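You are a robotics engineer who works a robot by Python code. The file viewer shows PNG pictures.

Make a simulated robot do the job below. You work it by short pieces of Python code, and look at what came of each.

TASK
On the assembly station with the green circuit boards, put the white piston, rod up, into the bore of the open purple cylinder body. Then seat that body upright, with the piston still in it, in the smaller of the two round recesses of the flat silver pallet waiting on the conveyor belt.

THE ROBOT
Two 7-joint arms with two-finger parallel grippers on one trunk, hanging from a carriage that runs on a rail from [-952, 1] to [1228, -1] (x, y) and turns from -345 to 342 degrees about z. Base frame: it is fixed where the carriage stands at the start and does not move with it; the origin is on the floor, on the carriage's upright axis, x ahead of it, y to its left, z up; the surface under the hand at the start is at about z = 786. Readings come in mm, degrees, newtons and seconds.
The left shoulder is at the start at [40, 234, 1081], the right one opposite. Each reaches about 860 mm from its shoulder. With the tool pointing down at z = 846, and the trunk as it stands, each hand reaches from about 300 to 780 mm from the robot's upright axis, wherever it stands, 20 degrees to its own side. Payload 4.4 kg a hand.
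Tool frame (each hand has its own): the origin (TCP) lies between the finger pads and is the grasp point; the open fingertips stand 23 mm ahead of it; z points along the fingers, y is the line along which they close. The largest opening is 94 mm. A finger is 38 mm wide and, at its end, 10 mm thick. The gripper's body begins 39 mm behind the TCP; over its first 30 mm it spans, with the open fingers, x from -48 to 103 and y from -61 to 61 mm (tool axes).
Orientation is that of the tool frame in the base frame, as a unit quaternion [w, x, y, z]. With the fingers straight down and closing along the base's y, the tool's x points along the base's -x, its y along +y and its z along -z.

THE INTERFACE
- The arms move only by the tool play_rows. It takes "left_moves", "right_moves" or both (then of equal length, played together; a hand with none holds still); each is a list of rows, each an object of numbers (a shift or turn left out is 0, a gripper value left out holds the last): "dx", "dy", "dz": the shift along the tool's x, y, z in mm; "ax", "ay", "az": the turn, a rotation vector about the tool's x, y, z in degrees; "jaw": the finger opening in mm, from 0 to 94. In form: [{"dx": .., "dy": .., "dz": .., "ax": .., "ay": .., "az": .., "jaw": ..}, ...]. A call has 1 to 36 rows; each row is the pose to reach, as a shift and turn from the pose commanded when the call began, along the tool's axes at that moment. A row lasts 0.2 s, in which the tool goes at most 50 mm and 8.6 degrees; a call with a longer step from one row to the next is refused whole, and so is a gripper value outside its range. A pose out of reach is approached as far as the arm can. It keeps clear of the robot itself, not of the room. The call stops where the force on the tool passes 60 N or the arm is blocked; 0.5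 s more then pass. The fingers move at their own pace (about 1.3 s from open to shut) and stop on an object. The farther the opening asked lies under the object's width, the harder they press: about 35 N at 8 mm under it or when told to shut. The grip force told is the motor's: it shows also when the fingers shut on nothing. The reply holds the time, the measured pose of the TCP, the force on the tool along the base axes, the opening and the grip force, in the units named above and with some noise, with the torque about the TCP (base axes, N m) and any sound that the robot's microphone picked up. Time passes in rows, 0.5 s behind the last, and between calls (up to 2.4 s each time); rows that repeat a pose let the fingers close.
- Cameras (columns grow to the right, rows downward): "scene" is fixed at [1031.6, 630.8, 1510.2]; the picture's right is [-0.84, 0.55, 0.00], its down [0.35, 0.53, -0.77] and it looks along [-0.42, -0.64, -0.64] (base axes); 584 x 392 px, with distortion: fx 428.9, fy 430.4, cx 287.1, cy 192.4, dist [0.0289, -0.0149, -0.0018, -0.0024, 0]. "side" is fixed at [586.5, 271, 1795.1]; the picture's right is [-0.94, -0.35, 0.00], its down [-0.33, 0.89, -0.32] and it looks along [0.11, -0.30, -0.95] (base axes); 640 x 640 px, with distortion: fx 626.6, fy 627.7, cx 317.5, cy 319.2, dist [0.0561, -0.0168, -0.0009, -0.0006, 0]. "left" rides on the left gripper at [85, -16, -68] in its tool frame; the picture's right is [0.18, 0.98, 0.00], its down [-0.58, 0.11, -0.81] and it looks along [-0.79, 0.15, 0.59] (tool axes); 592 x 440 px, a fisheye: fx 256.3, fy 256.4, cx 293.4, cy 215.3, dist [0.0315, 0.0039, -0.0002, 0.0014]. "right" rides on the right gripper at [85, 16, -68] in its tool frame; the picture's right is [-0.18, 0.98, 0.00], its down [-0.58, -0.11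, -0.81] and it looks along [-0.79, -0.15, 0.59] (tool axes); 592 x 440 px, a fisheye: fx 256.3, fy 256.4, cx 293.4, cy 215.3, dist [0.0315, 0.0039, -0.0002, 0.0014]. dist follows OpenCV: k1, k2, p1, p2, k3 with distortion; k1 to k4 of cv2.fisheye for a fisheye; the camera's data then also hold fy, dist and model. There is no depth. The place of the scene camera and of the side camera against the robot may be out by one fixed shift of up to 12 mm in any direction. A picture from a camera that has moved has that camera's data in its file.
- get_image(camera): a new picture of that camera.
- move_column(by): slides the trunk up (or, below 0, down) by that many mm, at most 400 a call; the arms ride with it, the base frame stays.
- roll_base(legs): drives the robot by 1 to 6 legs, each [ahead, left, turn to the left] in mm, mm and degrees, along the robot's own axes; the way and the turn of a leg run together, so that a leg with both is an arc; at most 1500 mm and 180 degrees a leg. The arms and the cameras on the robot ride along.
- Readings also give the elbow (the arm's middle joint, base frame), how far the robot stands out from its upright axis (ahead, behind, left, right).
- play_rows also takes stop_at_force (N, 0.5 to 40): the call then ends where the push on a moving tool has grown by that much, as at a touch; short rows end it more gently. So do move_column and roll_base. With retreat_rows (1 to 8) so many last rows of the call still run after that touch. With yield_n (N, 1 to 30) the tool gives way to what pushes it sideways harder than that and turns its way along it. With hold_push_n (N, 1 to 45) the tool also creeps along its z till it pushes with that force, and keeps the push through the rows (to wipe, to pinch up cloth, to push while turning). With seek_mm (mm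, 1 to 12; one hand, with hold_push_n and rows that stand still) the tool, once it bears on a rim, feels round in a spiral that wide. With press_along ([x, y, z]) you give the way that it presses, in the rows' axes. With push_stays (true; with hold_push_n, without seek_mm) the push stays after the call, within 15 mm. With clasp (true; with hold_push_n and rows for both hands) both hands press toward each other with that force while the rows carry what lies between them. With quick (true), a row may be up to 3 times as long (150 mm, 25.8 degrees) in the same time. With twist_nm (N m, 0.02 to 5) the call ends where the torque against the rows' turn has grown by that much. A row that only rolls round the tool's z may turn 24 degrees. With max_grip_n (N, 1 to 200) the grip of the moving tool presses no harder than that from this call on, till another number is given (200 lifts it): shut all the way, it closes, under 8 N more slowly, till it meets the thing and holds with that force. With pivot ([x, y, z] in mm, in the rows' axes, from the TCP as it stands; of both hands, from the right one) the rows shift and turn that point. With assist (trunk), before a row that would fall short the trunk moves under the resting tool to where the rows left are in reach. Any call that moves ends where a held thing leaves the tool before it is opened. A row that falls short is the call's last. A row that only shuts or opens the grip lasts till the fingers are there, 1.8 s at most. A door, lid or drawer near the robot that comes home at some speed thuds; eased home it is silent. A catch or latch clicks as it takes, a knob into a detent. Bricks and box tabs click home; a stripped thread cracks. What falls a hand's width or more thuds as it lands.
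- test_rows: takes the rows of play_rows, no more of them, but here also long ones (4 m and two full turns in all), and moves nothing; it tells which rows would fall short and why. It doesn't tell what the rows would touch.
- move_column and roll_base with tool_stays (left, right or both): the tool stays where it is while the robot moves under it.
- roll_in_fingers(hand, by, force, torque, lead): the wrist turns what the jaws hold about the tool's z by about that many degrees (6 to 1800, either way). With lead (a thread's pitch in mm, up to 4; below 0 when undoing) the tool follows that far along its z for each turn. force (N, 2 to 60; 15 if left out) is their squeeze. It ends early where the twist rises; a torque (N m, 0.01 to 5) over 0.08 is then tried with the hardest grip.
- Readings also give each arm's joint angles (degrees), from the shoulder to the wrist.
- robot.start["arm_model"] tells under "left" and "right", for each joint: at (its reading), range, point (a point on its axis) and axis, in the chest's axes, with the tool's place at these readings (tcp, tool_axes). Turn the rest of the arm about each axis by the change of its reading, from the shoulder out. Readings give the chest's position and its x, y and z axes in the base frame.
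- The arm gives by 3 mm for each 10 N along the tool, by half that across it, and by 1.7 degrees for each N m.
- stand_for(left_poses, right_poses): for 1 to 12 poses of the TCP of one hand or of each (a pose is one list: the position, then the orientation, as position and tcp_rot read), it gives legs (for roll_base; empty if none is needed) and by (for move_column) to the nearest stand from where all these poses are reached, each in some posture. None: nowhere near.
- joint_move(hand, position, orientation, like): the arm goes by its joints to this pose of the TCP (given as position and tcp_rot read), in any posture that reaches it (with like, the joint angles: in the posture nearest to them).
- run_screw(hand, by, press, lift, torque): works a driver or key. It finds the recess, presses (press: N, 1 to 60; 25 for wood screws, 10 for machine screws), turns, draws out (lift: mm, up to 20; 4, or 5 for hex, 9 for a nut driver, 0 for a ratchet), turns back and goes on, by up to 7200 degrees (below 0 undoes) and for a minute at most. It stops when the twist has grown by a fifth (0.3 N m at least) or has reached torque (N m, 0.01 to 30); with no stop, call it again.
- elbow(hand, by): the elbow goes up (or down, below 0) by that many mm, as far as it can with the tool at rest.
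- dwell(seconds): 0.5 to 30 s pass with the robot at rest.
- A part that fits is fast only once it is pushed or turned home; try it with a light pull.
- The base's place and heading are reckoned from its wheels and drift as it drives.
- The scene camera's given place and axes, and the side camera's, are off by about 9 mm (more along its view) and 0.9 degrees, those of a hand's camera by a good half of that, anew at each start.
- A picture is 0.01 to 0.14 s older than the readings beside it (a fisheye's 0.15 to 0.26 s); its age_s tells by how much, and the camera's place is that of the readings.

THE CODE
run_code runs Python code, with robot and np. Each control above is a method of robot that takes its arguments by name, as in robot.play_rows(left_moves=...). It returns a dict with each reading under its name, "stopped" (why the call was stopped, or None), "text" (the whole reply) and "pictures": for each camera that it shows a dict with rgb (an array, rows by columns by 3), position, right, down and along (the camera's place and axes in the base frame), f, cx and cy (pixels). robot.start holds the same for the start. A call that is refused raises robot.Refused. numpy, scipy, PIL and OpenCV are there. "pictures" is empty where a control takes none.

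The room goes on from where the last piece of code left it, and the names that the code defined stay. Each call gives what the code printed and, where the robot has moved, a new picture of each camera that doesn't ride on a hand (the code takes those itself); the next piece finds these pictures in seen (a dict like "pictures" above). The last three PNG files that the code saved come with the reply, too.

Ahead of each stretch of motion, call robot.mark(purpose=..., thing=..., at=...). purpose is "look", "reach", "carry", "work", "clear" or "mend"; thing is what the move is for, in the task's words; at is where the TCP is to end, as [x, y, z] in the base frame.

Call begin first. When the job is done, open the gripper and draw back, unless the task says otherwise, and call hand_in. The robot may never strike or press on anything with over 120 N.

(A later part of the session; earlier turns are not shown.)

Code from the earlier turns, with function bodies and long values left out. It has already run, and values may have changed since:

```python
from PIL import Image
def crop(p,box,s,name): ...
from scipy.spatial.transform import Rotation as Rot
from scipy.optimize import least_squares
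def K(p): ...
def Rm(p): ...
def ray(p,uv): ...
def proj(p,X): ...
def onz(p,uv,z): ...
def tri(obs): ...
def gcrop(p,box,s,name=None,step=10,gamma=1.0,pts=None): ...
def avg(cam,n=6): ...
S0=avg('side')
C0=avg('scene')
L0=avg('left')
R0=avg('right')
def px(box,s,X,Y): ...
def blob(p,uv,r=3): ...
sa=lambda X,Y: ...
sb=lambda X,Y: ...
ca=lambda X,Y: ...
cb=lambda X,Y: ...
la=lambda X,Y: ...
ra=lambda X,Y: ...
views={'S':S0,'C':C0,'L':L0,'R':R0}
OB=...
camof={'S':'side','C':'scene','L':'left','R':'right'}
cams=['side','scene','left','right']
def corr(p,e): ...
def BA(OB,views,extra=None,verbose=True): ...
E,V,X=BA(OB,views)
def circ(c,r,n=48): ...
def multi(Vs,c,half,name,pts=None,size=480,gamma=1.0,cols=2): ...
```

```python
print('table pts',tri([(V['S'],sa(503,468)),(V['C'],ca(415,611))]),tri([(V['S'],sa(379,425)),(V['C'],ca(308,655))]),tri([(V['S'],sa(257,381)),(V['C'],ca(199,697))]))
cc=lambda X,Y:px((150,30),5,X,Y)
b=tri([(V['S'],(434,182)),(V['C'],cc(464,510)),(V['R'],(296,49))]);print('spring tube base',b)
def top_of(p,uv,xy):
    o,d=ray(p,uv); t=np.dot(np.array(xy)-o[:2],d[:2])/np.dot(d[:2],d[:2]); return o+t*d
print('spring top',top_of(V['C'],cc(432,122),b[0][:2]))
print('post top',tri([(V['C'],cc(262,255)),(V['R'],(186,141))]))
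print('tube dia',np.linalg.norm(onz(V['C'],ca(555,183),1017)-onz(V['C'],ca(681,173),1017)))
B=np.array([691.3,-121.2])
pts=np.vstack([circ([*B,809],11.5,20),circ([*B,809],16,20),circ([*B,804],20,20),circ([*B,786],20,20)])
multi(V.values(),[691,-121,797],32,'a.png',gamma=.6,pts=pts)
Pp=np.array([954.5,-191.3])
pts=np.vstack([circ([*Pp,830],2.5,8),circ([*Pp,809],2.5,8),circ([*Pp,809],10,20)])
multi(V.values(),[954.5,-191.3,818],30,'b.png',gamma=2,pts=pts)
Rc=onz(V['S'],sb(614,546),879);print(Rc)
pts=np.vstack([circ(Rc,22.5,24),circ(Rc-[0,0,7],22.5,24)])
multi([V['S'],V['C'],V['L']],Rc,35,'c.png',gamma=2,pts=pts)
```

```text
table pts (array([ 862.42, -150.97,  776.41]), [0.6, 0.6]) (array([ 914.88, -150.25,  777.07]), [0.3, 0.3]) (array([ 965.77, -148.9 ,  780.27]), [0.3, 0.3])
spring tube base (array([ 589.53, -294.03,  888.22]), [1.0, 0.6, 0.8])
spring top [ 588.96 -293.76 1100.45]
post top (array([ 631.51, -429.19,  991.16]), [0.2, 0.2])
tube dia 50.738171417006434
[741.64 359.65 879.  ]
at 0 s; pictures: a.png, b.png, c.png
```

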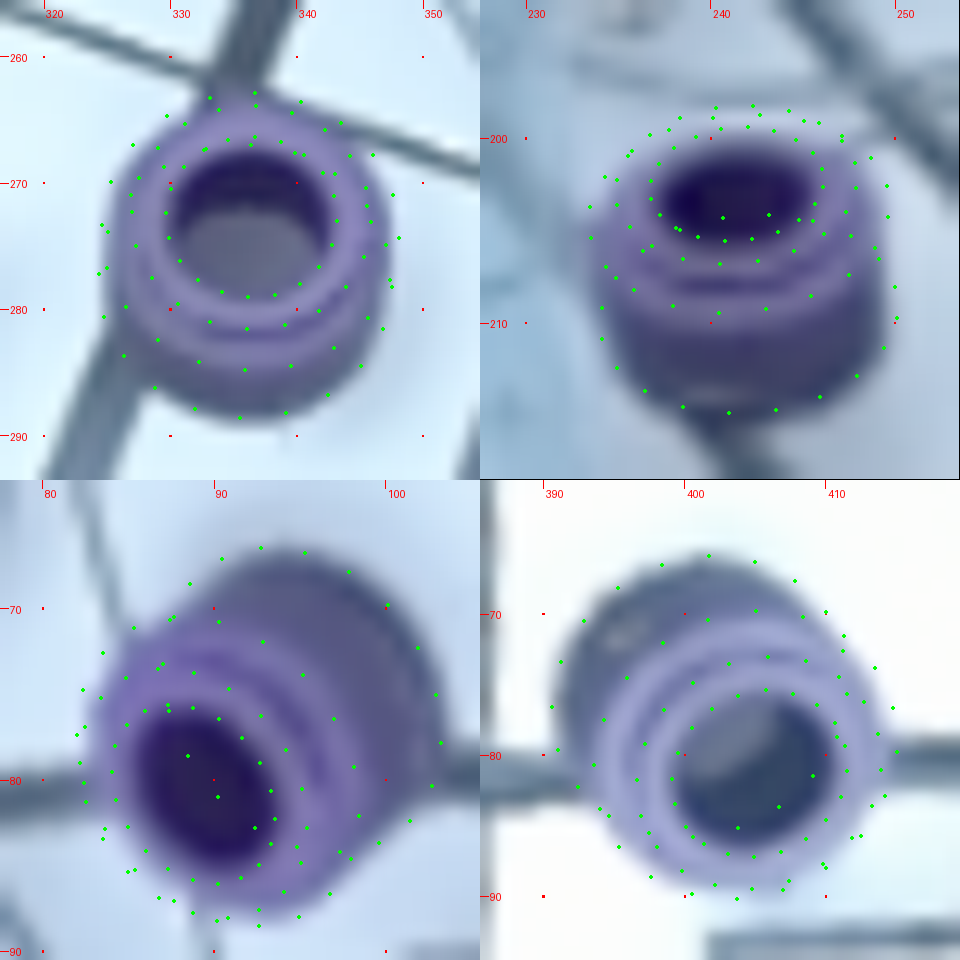

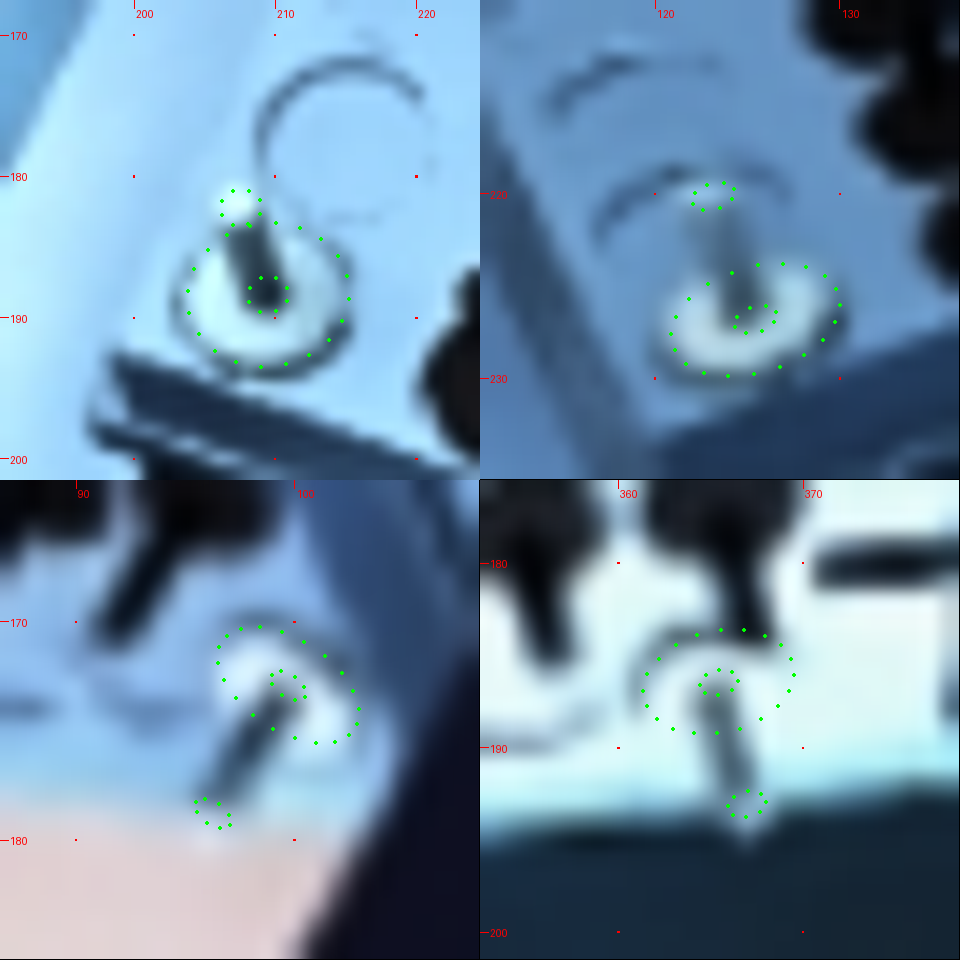

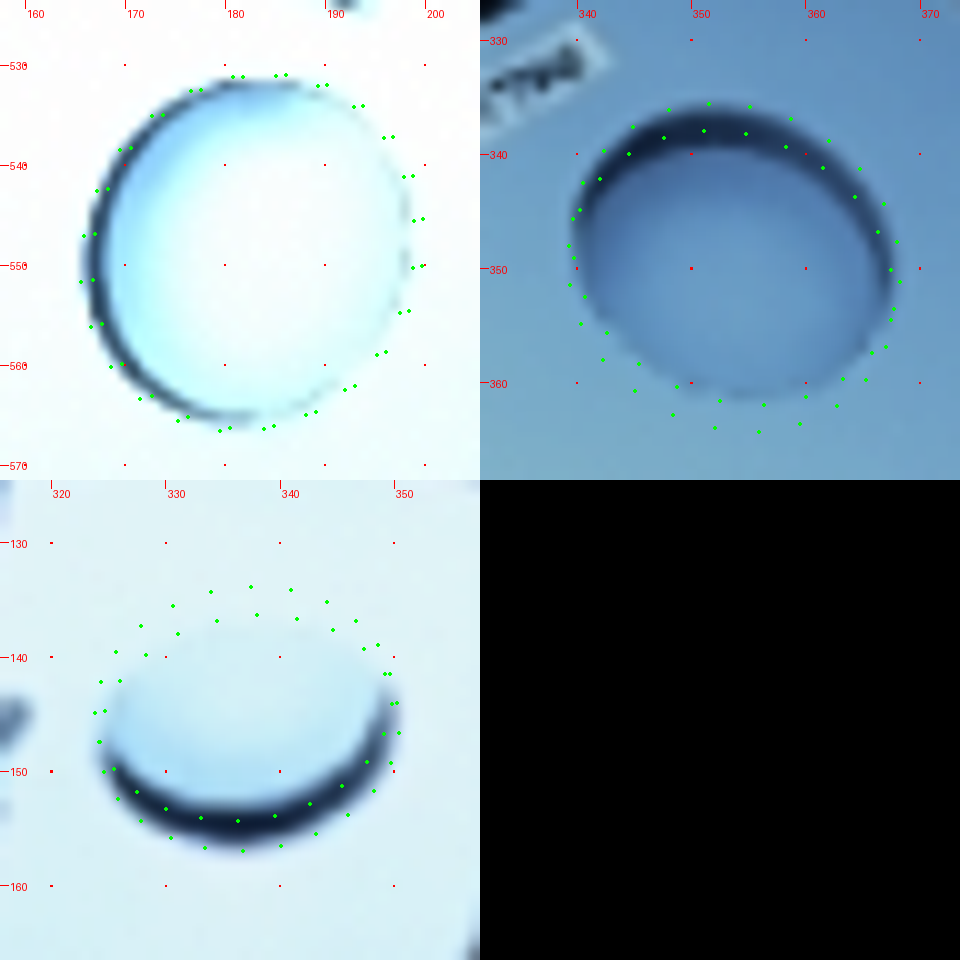

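```python
st=robot.start
def RQ(q): return Rot.from_quat([q[1],q[2],q[3],q[0]]).as_matrix()
def QR(R_):
    q=Rot.from_matrix(R_).as_quat(); return [q[3],q[0],q[1],q[2]]
def boxpts(x0,x1,y0,y1,z,n=12):
    t=np.linspace(0,1,n)
    return np.array([[x0+(x1-x0)*a,y,z] for a in t for y in (y0,y1)]+[[x,y0+(y1-y0)*a,z] for a in t for x in (x0,x1)])
G=np.vstack([boxpts(-48,103,-61,61,-39),boxpts(-19,19,47,57,23,5),boxpts(-19,19,-57,-47,23,5),[[0,0,-107],[0,0,-162]]])
Gl=G@RQ(st['left_tcp_rot']).T+st['left_position'];Gr=G@RQ(st['right_tcp_rot']).T+st['right_position']
gcrop(V['C'],(340,0,584,190),5,'a.png',gamma=.6,pts=proj(V['C'],Gl),step=20)
gcrop(V['S'],(420,0,580,160),6,'b.png',gamma=.6,pts=proj(V['S'],Gr),step=20)
gcrop(V['S'],(260,400,500,640),4,'c.png',gamma=.6,pts=proj(V['S'],Gl),step=20)
print('wall',onz(V['L'],(500,145),0),onz(V['L'],(445,210),0))
print(robot.test_rows(left_moves=[{'dx':-50,'dy':-100,'dz':200}]))
```

```text
wall [1038.69 1813.94    0.  ] [1805.59 1840.72    0.  ]
{'stopped': None, 'text': 'every row is in reach', 'every row is in reach': '', 'pictures': {}}
at 0 s; pictures: scene, side, a.png, b.png, c.png
```

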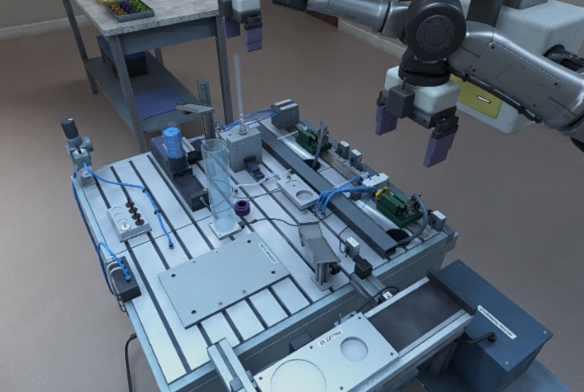

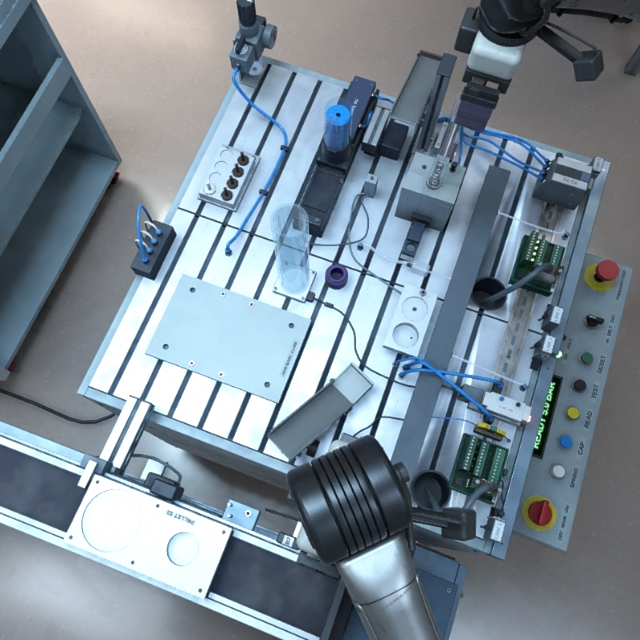

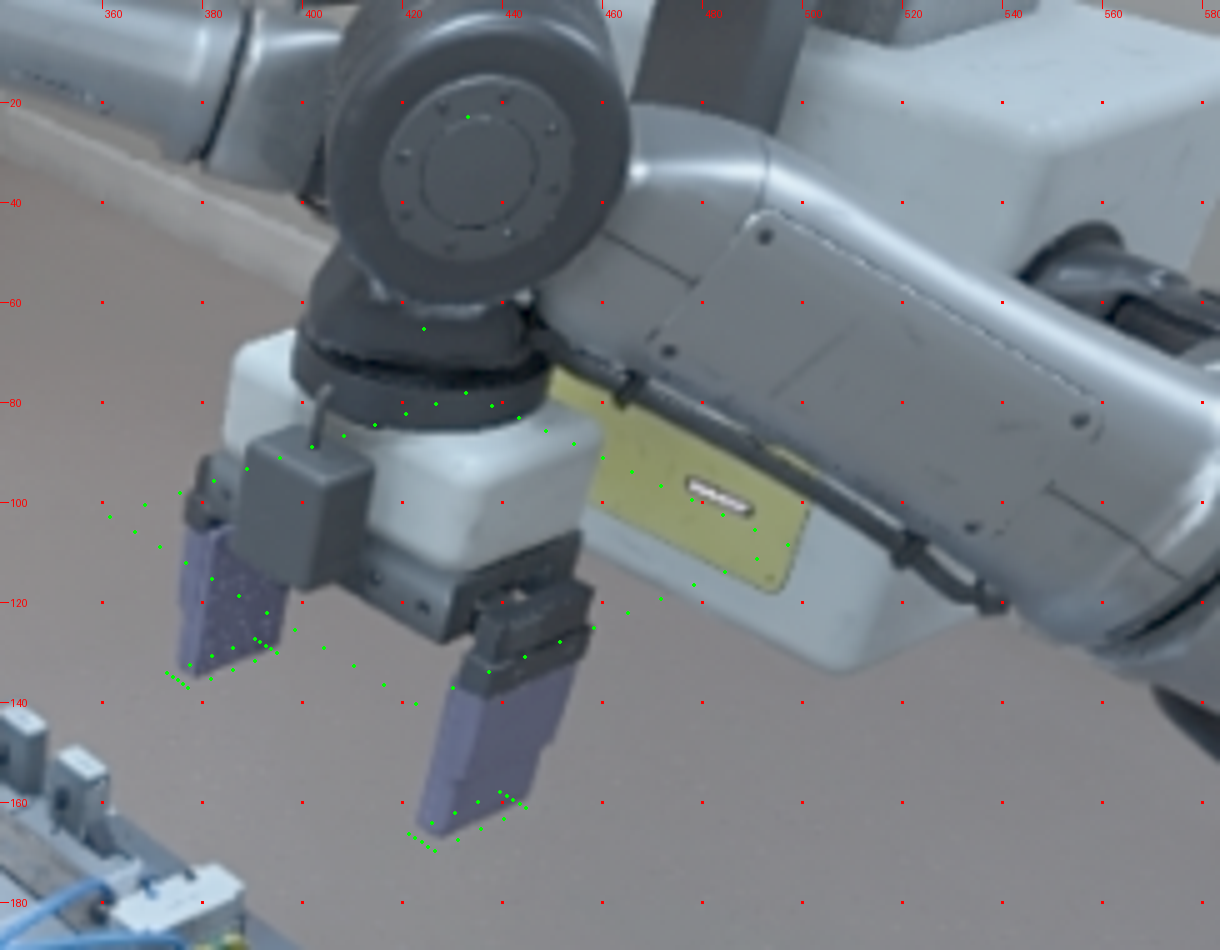

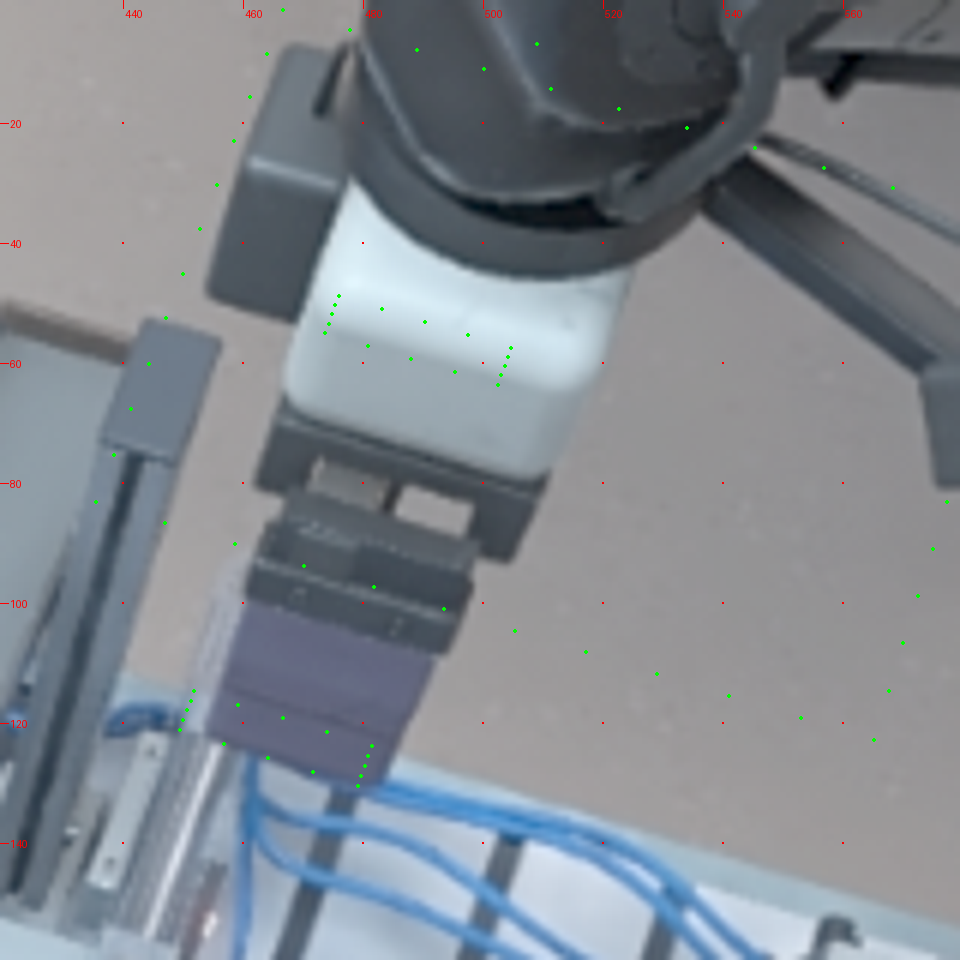

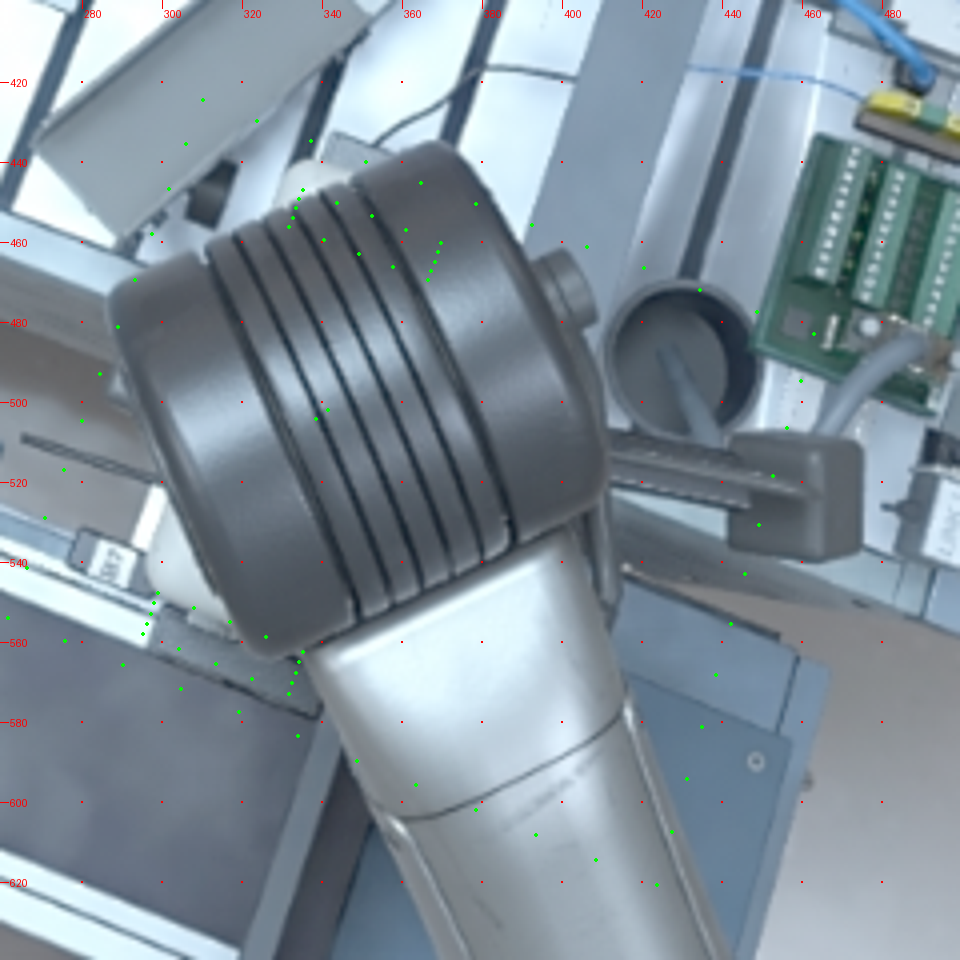

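```python
AM=st['arm_model']['left']
def fk(q,chest,h):
    pts=np.array(AM['point']+[AM['tcp']],float); ax=np.array(AM['axis'],float); T=np.array(AM['tool_axes'],float).T
    for i in range(7):
        R_=Rot.from_rotvec(ax[i]/np.linalg.norm(ax[i])*np.radians(q[i]-AM['at'][i])).as_matrix()
        pts[i+1:]=(pts[i+1:]-pts[i])@R_.T+pts[i]; ax[i+1:]=ax[i+1:]@R_.T; T=R_@T
    Rh=Rot.from_euler('z',h,degrees=True).as_matrix()
    return pts@Rh.T+chest,ax@Rh.T,Rh@T
def ori(head,tilt):
    t=np.radians(tilt); R_=np.array([[-np.cos(t),0,-np.sin(t)],[0,1,0],[np.sin(t),0,-np.cos(t)]]).T
    return Rot.from_euler('z',head,degrees=True).as_matrix()@R_
rng=np.array(AM['range'])
def ik(q0,p,R_,chest,h,elb=None):
    def res(q):
        P_,A_,T=fk(q,chest,h)
        r=[P_[-1]-p,300*Rot.from_matrix(T@R_.T).as_rotvec(),0.02*(q-q0)]
        if elb is not None: r.append(0.03*(P_[3]-elb))
        return np.concatenate(r)
    s=least_squares(res,np.clip(q0,rng[:,0]+.01,rng[:,1]-.01),bounds=(rng[:,0],rng[:,1])); return s.x,np.linalg.norm(s.fun[:6])
print('chute',tri([(V['S'],sa(951,1049)),(V['L'],(161,12))]),tri([(V['S'],(268,436)),(V['L'],(227,105))]))
OBST={'tube':(756,-89.5,26,1018),'spring':(589,-294,10,1103),'blue':(769,-329,26,958),'post':(631,-429,25,992)}
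def dobs(Pts,o):
    Pts=np.atleast_2d(Pts); dr=np.hypot(Pts[:,0]-o[0],Pts[:,1]-o[1])-o[2]; dz=Pts[:,2]-o[3]
    return np.where(dz>0,np.hypot(np.clip(dr,0,None),dz),dr)
def vol(x0,x1,y0,y1,z0,z1): return np.vstack([boxpts(x0,x1,y0,y1,z,15) for z in np.linspace(z0,z1,5)])
def hand(jaw): return np.vstack([vol(-28,28,-61,61,-100,-39),vol(-48,-26,-20,20,-100,-50),vol(26,105,-35,5,-100,-50),vol(-19,19,-jaw/2-14,jaw/2+14,-39,23)])
def clear(q,chest,h,jaw=20):
    P_,A_,T=fk(q,chest,h); t=np.linspace(0,1,20)[:,None]; out={}
    for n,o in OBST.items():
        out[n]=[int(dobs(hand(jaw)@T.T+P_[-1],o).min()),int(dobs(P_[5],o).min()-60),int((dobs(P_[5]*(1-t)+P_[4]*t,o)-42).min()),int(dobs(P_[3],o).min()-65)]
    return out,P_[3].round()
hd=-25
for x0,p,R_ in [(420,[946,-191,840],ori(0,9)),(420,[681,-121,818],ori(0,9)),(150,[681,-121,818],ori(0,9)),(150,[733,353,904],ori(40,9))]:
    ch=np.array([x0,0,1360.]); print(x0,p)
    for e in ([x0+500,400,1200],[x0+300,300,1000],[x0+100,150,800]):
        q,er=ik(np.array([45,20,-30,60,-60,50,-130.]),np.array(p),R_,ch,hd,np.array(e)); c,el=clear(q,ch,hd)
        print('  ',q.round(),round(er,1),el,c['tube'],c['spring'])
print(robot.stand_for(left_poses=[[946,-191,840]+QR(ori(0,9)),[681,-121,818]+QR(ori(0,9)),[733,353,904]+QR(ori(40,9))])['text'])
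```

```text
chute (array([616.39, -38.89, 607.03]), [7.3, 7.3]) (array([688.18, 177.5 , 887.03]), [2.5, 2.5])
420 [946, -191, 840]
   [  55.    9.  -91.   58. -128.   65.  -96.] 0.4 [ 844.   94. 1142.] [93, 107, 82, 151] [237, 277, 295, 390]
   [  37.    3.  -51.   58. -159.   79. -114.] 0.3 [ 771.   91. 1070.] [93, 107, 37, 98] [237, 277, 291, 350]
   [  34.    1.  -45.   58. -164.   80. -117.] 0.3 [ 756.   85. 1062.] [93, 107, 28, 89] [237, 277, 288, 338]
420 [681, -121, 818]
   [  42.   15. -105.   98. -149.   81.  -57.] 0.3 [ 803.  153. 1081.] [11, 18, 0, 164] [112, 115, 133, 420]
   [  22.   15.  -80.   98. -164.   90.  -77.] 0.1 [ 717.  197. 1021.] [11, 19, 22, 198] [112, 115, 133, 432]
   [  22.   15.  -80.   98. -164.   90.  -77.] 0.4 [ 717.  197. 1021.] [11, 19, 22, 198] [112, 115, 133, 432]
150 [681, -121, 818]
   [  53.   19.  -94.   67. -129.   62.  -94.] 0.3 [ 586.  156. 1138.] [11, 19, 36, 232] [112, 115, 133, 376]
   [  30.   11.  -48.   67. -158.   78. -116.] 0.2 [ 493.  154. 1050.] [11, 19, 37, 268] [112, 115, 133, 382]
   [  27.    8.  -41.   67. -164.   79. -121.] 0.3 [ 475.  145. 1040.] [11, 19, 37, 275] [112, 115, 133, 378]
150 [733, 353, 904]
   [  64.   76. -110.   90. -112.   45.  -87.] 0.2 [ 530.  474. 1297.] [325, 344, 362, 579] [538, 572, 590, 719]
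   [   1.   25.   26.   90. -164.   95. -139.] 0.1 [ 389.  333. 1026.] [325, 344, 362, 468] [538, 572, 581, 583]
   [   1.   25.   26.   90. -164.   95. -140.] 0.3 [ 389.  333. 1026.] [325, 345, 363, 468] [538, 572, 581, 583]
legs: [[225.7, -0.2, 0.0], [0.0, 0.0, -60.0]]
by: 0.0
at 0 s; pictures: scene, side
```

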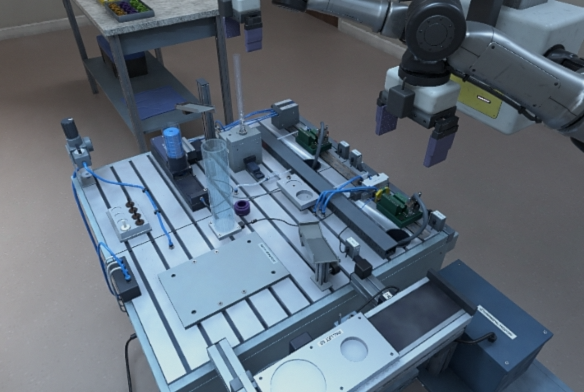

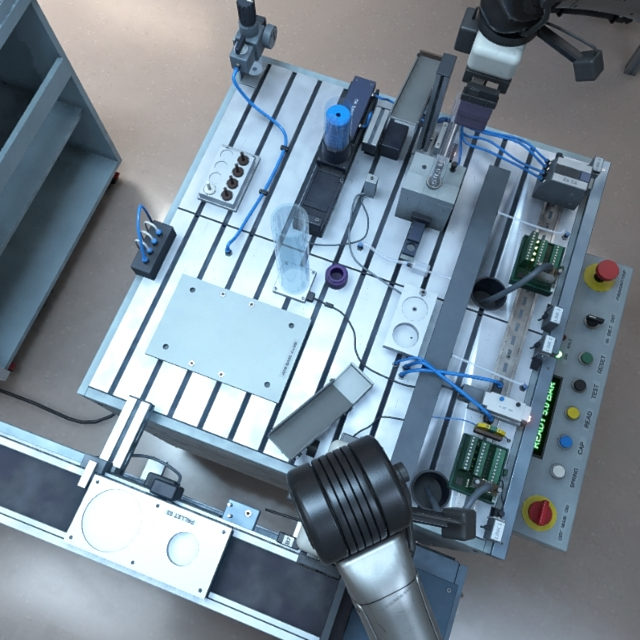

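```python
o,d=ray(V['C'],(510,133));print('trunk bottom',o+d*(94-o[0])/d[0],o+d*(60-o[0])/d[0])
def show(r):
    global cur
    cur=r
    for k in ['stopped','time_s','left_position','left_tcp_rot','left_ft_force','left_wrist_torque','left_width','left_grasp_force','left_joint angles','left_elbow','robot x, y, heading','chest position']: print(k,r.get(k))
    for k in r:
        if k not in st and k not in('pictures',): print('>>',k,r[k])
robot.mark(purpose='reach',thing='white piston',at=[946,-191,842])
r=robot.move_column(by=300,tool_stays='left');show(r);print(r['right_position'],r['right_elbow'])
```

```text
trunk bottom [ 94.   153.08 945.08] [ 60.   136.37 924.77]
stopped None
time_s 4.8
left_position [572.8, 246.2, 1155.2]
left_tcp_rot [0.0, 0.0, 1.0, 0.001]
left_ft_force [-0.6, 0.2, -1.1]
left_wrist_torque [0.02, -0.02, 0.0]
left_width 94.2
left_grasp_force 0.1
left_joint angles [79.6, 42.9, -84.8, 90.8, -97.6, 88.2, -132.3]
left_elbow [331.6, 464.4, 1332.6]
robot x, y, heading [-0.6, 0.8, 0.1]
chest position [-1.1, -0.7, 1382.3]
[577.1, -290.6, 1449.6] [332.1, -452.2, 1469.9]
at 5 s; pictures: scene, side
```

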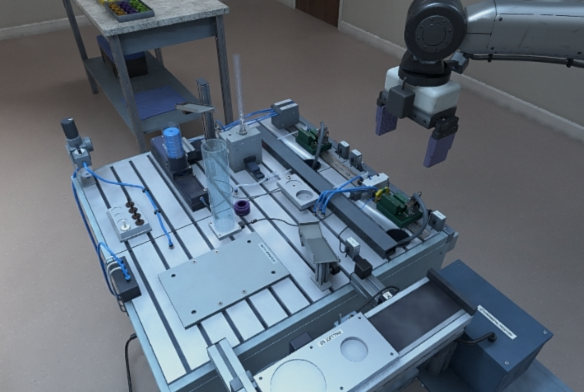

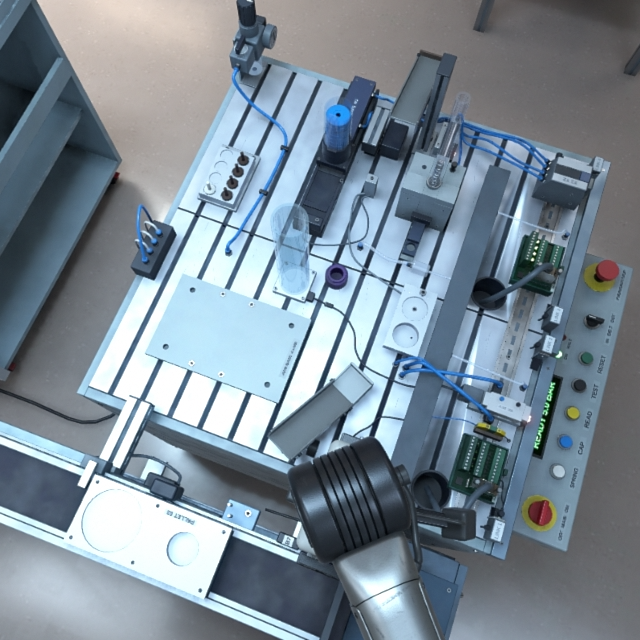

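```python
r=robot.roll_base(legs=[[430,0,0],[0,0,-25]]);show(r);print(r['right_position'],r['right_elbow'],r['chest axes'])
L1=avg('left');R1=avg('right')
gcrop(L1,(0,0,592,440),2,'a.png',step=50);gcrop(R1,(0,0,592,440),2,'b.png',step=50)
```

```text
stopped None
time_s 8.6
left_position [1070.6, -19.4, 1155.7]
left_tcp_rot [-0.001, 0.216, 0.976, 0.0]
left_ft_force [0.3, -0.9, 0.9]
left_wrist_torque [0.0, 0.03, -0.01]
left_width 94.2
left_grasp_force 0.0
left_joint angles [79.7, 42.8, -84.8, 90.7, -97.6, 88.4, -132.3]
left_elbow [943.2, 281.2, 1331.6]
robot x, y, heading [443.5, -0.7, -24.8]
chest position [446.0, -1.1, 1382.8]
[845.6, -508.4, 1449.4] [551.3, -554.4, 1469.7] [[0.9058, -0.4237, 0.0001], [0.4237, 0.9058, -0.0005], [0.0002, 0.0005, 1.0]]
at 9 s; pictures: scene, side, a.png, b.png
```

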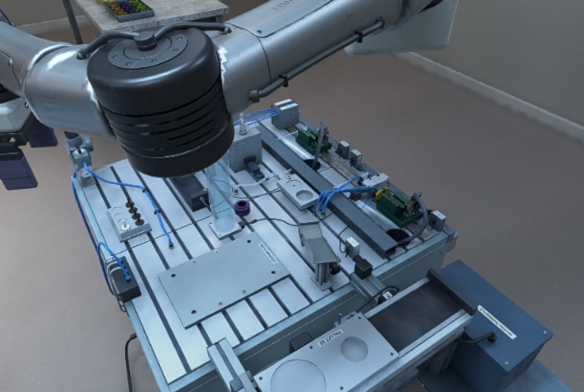

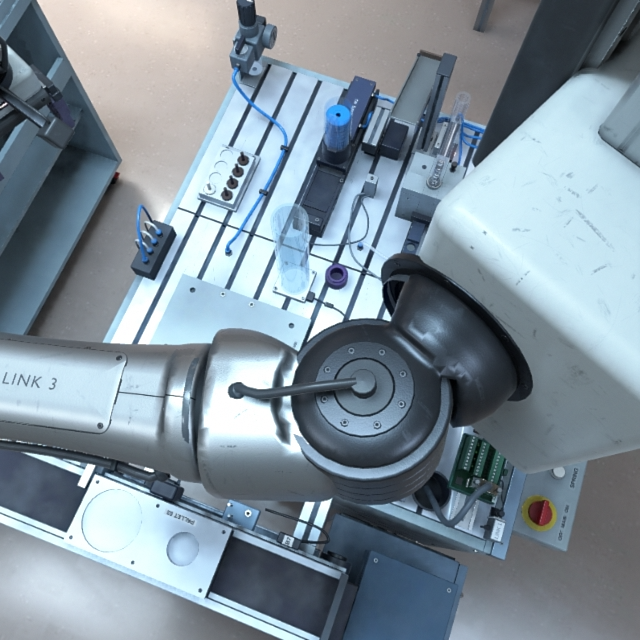

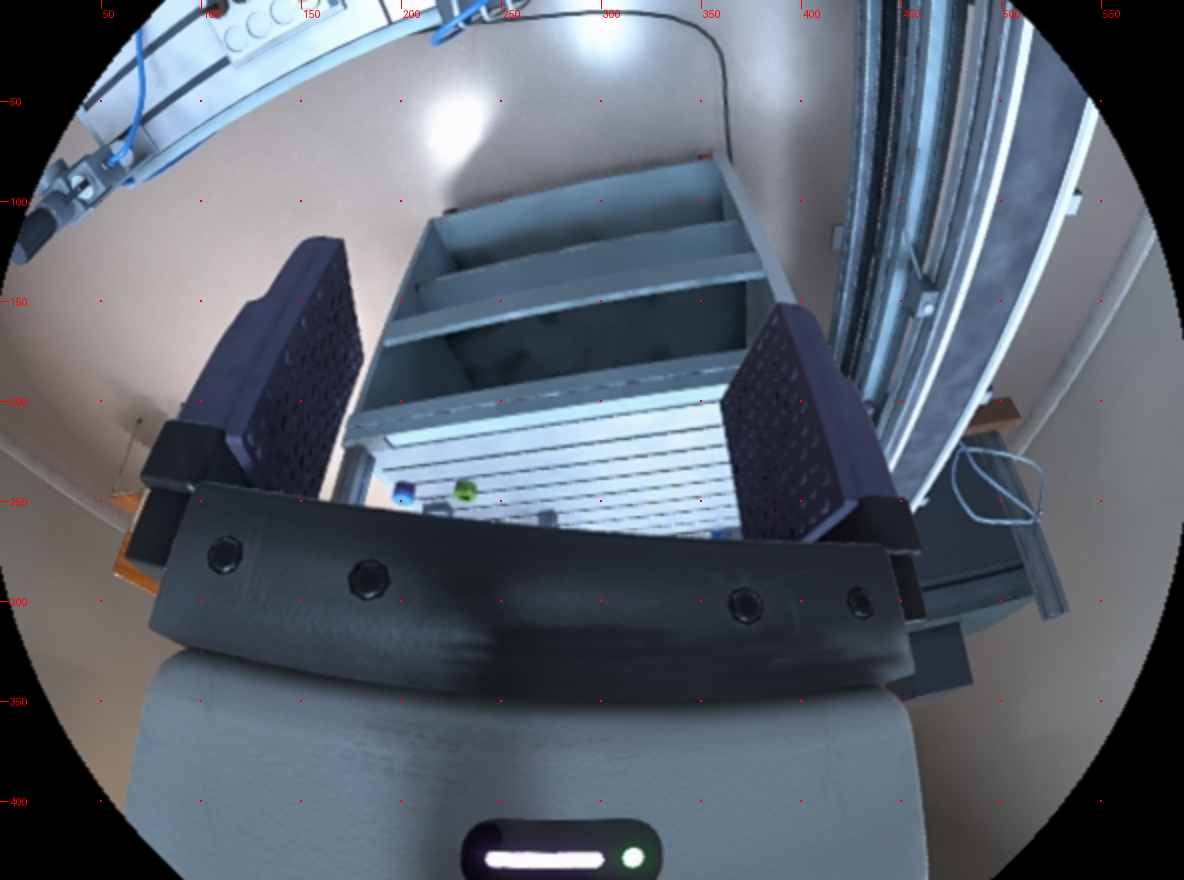

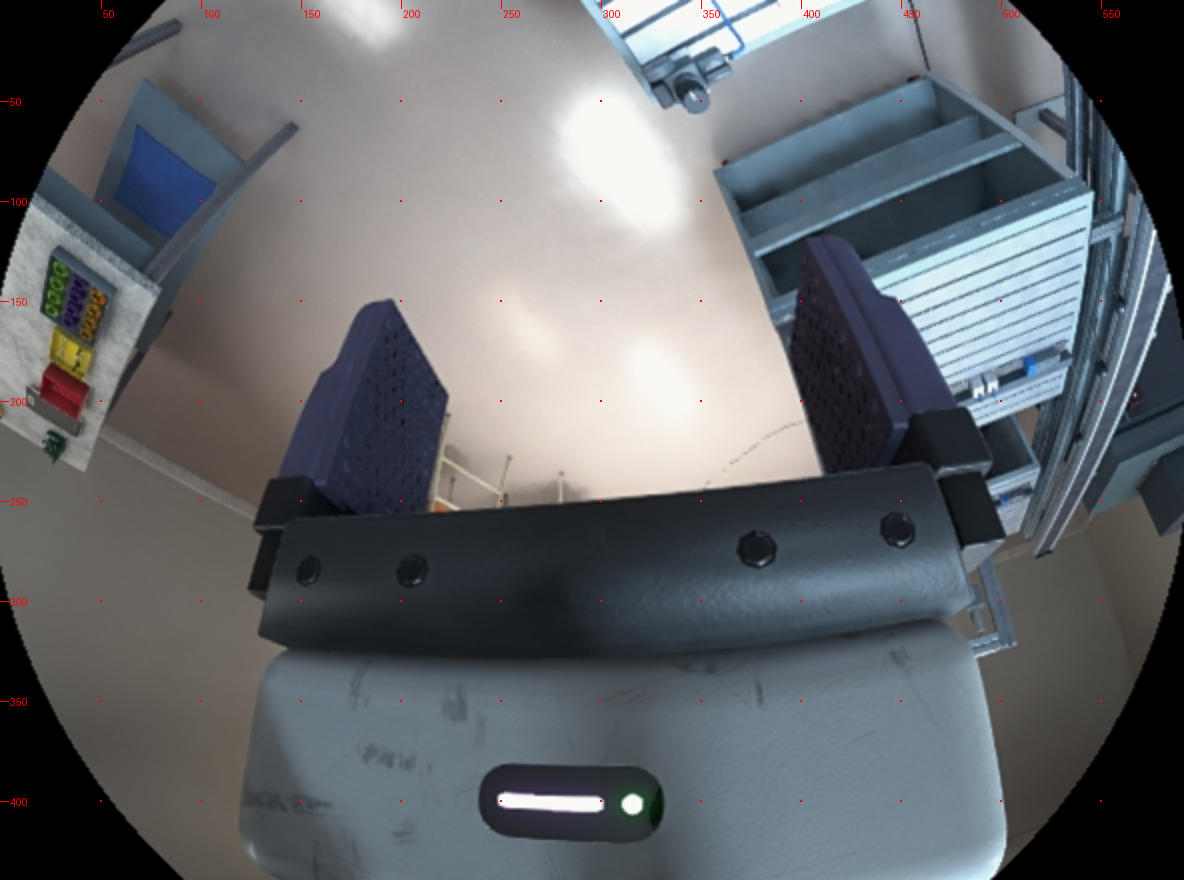

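```python
from scipy.spatial.transform import Slerp
from math import comb
def bez(cp,s):
    cp=np.array(cp,float);n=len(cp)-1
    return sum(comb(n,i)*np.outer(s**i*(1-s)**(n-i),cp[i]) for i in range(n+1))
def path(cps,R1_,n,jaw=None,rot_end=0.85,rot_start=0.):
    p0=np.array(cur['left_position'],float);R0_=RQ(cur['left_tcp_rot'])
    if R1_ is None: R1_=R0_
    ss=np.linspace(0,1,400);Pp=bez([p0]+list(cps),ss);Ls=np.r_[0,np.cumsum(np.linalg.norm(np.diff(Pp,axis=0),axis=1))]
    rows=[];poses=[];rv=Rot.from_matrix(R0_.T@R1_).as_rotvec()
    for i in range(1,n+1):
        u=i/n;s=0.5-0.5*np.cos(np.pi*u);p=np.array([np.interp(s*Ls[-1],Ls,Pp[:,k]) for k in range(3)])
        sr=0.5-0.5*np.cos(np.pi*np.clip((u-rot_start)/(rot_end-rot_start),0,1))
        d=R0_.T@(p-p0);a=np.degrees(rv*sr)
        row=dict(dx=d[0],dy=d[1],dz=d[2],ax=a[0],ay=a[1],az=a[2]);row={k:round(float(v),3) for k,v in row.items()}
        if jaw is not None: row['jaw']=jaw
        rows.append(row);poses.append((p,R0_@Rot.from_rotvec(rv*sr).as_matrix()))
    return rows,poses
def check(poses,jaw=30):
    q=np.array(cur['left_joint angles'],float);ch=np.array(cur['chest position']);ca_=cur['chest axes'][0];h=np.degrees(np.arctan2(ca_[1],ca_[0]))
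    for p,R_ in poses:
        q,er=ik(q,p,R_,ch,h);c,el=clear(q,ch,h,jaw);print(p.round(),q.round(),round(er,1),el,c['tube'],min(c['spring']),min(c['blue']))
RG=ori(0,10)
rows,poses=path([[947,-191,1080],[947,-191,915]],RG,13,jaw=26)
check(poses[::2]);t=robot.test_rows(left_moves=rows);print(t['text'])
if 'every row is in reach' in t['text']:
    r=robot.play_rows(left_moves=rows);show(r)
    L2=avg('left');gcrop(L2,(0,0,592,440),2,'a.png',step=50)
```

```text
[1068.  -23. 1154.] [  79.   43.  -85.   91.  -98.   88. -131.] 0.0 [ 944.  279. 1331.] [265, 357, 375, 433] 465 406
[1047.  -52. 1140.] [  78.   40.  -86.   93. -101.   87. -122.] 0.0 [ 946.  261. 1322.] [231, 326, 344, 415] 423 368
[1012. -100. 1108.] [  75.   33.  -87.   94. -107.   85. -108.] 0.0 [ 947.  222. 1300.] [176, 273, 291, 376] 354 299
[ 976. -150. 1054.] [  70.   25.  -89.   91. -115.   83.  -95.] 0.0 [ 938.  173. 1266.] [118, 209, 226, 319] 286 205
[ 954. -181.  988.] [  65.   19.  -92.   84. -122.   79.  -87.] 0.0 [ 919.  136. 1227.] [93, 153, 166, 262] 247 127
[ 947. -190.  935.] [  61.   15.  -94.   77. -126.   74.  -85.] 0.0 [ 901.  118. 1200.] [93, 122, 130, 226] 237 97
[ 947. -191.  915.] [  59.   14.  -94.   74. -127.   72.  -86.] 0.0 [ 895.  113. 1191.] [93, 115, 119, 214] 236 94
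every row is in reach
stopped None
time_s 11.7
left_position [946.2, -192.4, 913.8]
left_tcp_rot [0.09, 0.004, 0.996, 0.0]
left_ft_force [0.6, -0.9, 0.4]
left_wrist_torque [0.01, 0.03, 0.01]
left_width 25.4
left_grasp_force 0.0
left_joint angles [60.0, 13.5, -95.7, 73.8, -126.6, 71.4, -85.5]
left_elbow [898.1, 109.4, 1194.1]
robot x, y, heading [443.5, -0.8, -24.8]
chest position [446.1, -0.7, 1382.8]
>> left joints allow a turn about the tool's z of [90.0, -280.0]
at 12 s; pictures: scene, side, a.png
```

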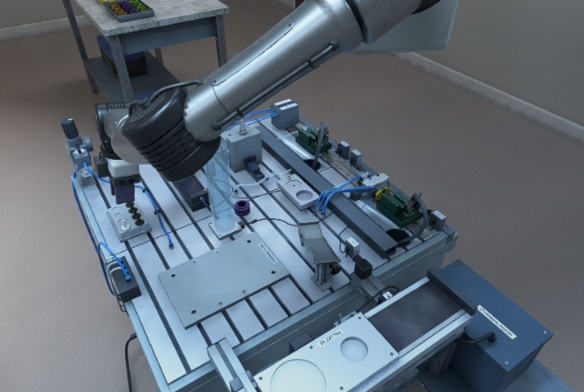

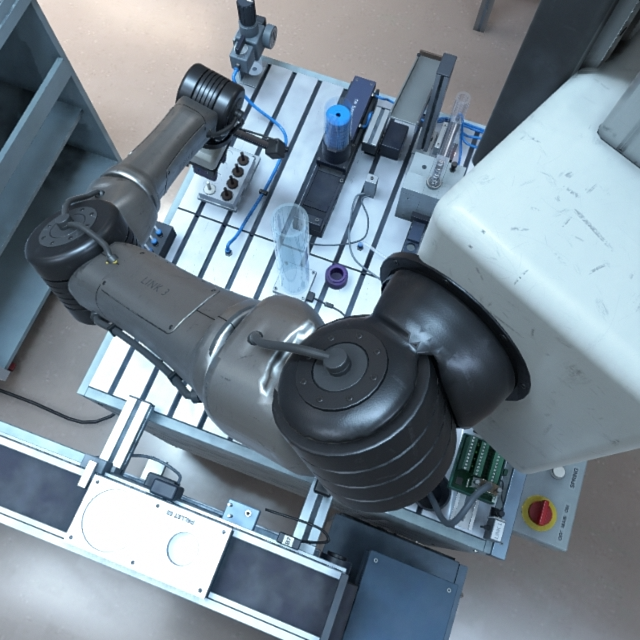

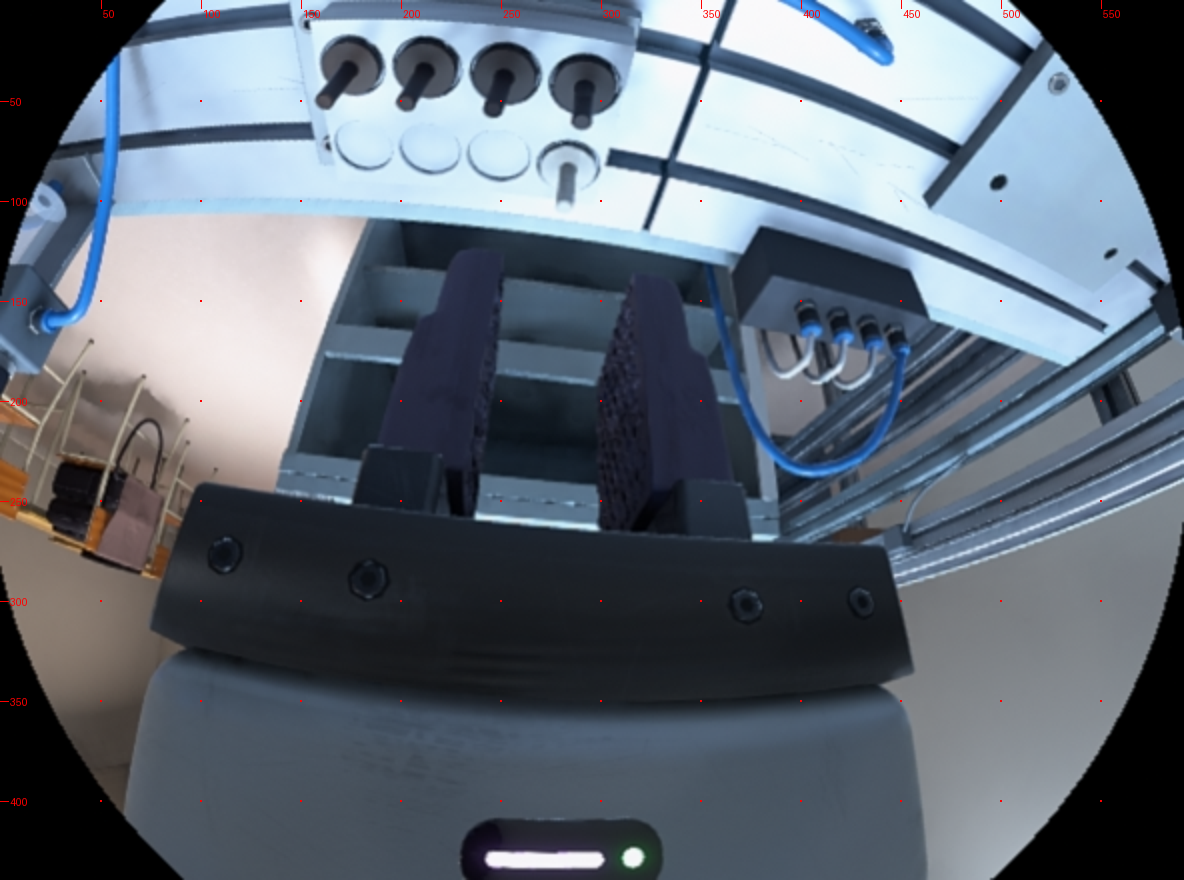

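```python
cur2=cur
def toolcam(p,r):
    R_=RQ(r['left_tcp_rot']);q=dict(p);q['position']=R_.T@(p['position']-np.array(r['left_position']))
    for k in('right','down','along'): q[k]=R_.T@p[k]
    return q
T0=toolcam(L0,st);T2=toolcam(L2,cur2)
for T in(T0,T2): print(T['position'],Rm(T).round(4).tolist())
def tips(w): return np.array([[x,s*(w/2+o),23] for x in(-19,19) for s in(-1,1) for o in(0,10)])
def two(ims,name):
    o=Image.new('RGB',(sum(i.width for i in ims),max(i.height for i in ims)));x=0
    for i in ims:o.paste(i,(x,0));x+=i.width
    o.save(name)
two([gcrop(L0,(130,105,200,205),8,gamma=.6,pts=proj(T0,tips(94.2))),gcrop(L0,(350,135,420,235),8,gamma=.6,pts=proj(T0,tips(94.2)))],'a.png')
gcrop(L2,(210,110,350,210),8,'b.png',gamma=.6,pts=proj(T2,tips(25.4)))
gcrop(L2,(150,5,320,115),7,'c.png',gamma=1.3,pts=proj(corr(L2,E['left']),[X[n] for n in('rodtop','d1top','d2top','d3top','d4top')]))
```

```text
[ 85.   -14.47 -65.13] [[0.1861, 0.9826, 0.0028], [-0.5808, 0.1123, -0.8062], [-0.7924, 0.1484, 0.5916]]
[ 85.72 -15.93 -65.54] [[0.1843, 0.9829, -0.0034], [-0.5823, 0.1065, -0.806], [-0.7918, 0.1505, 0.5919]]
at 12 s; pictures: a.png, b.png, c.png
```

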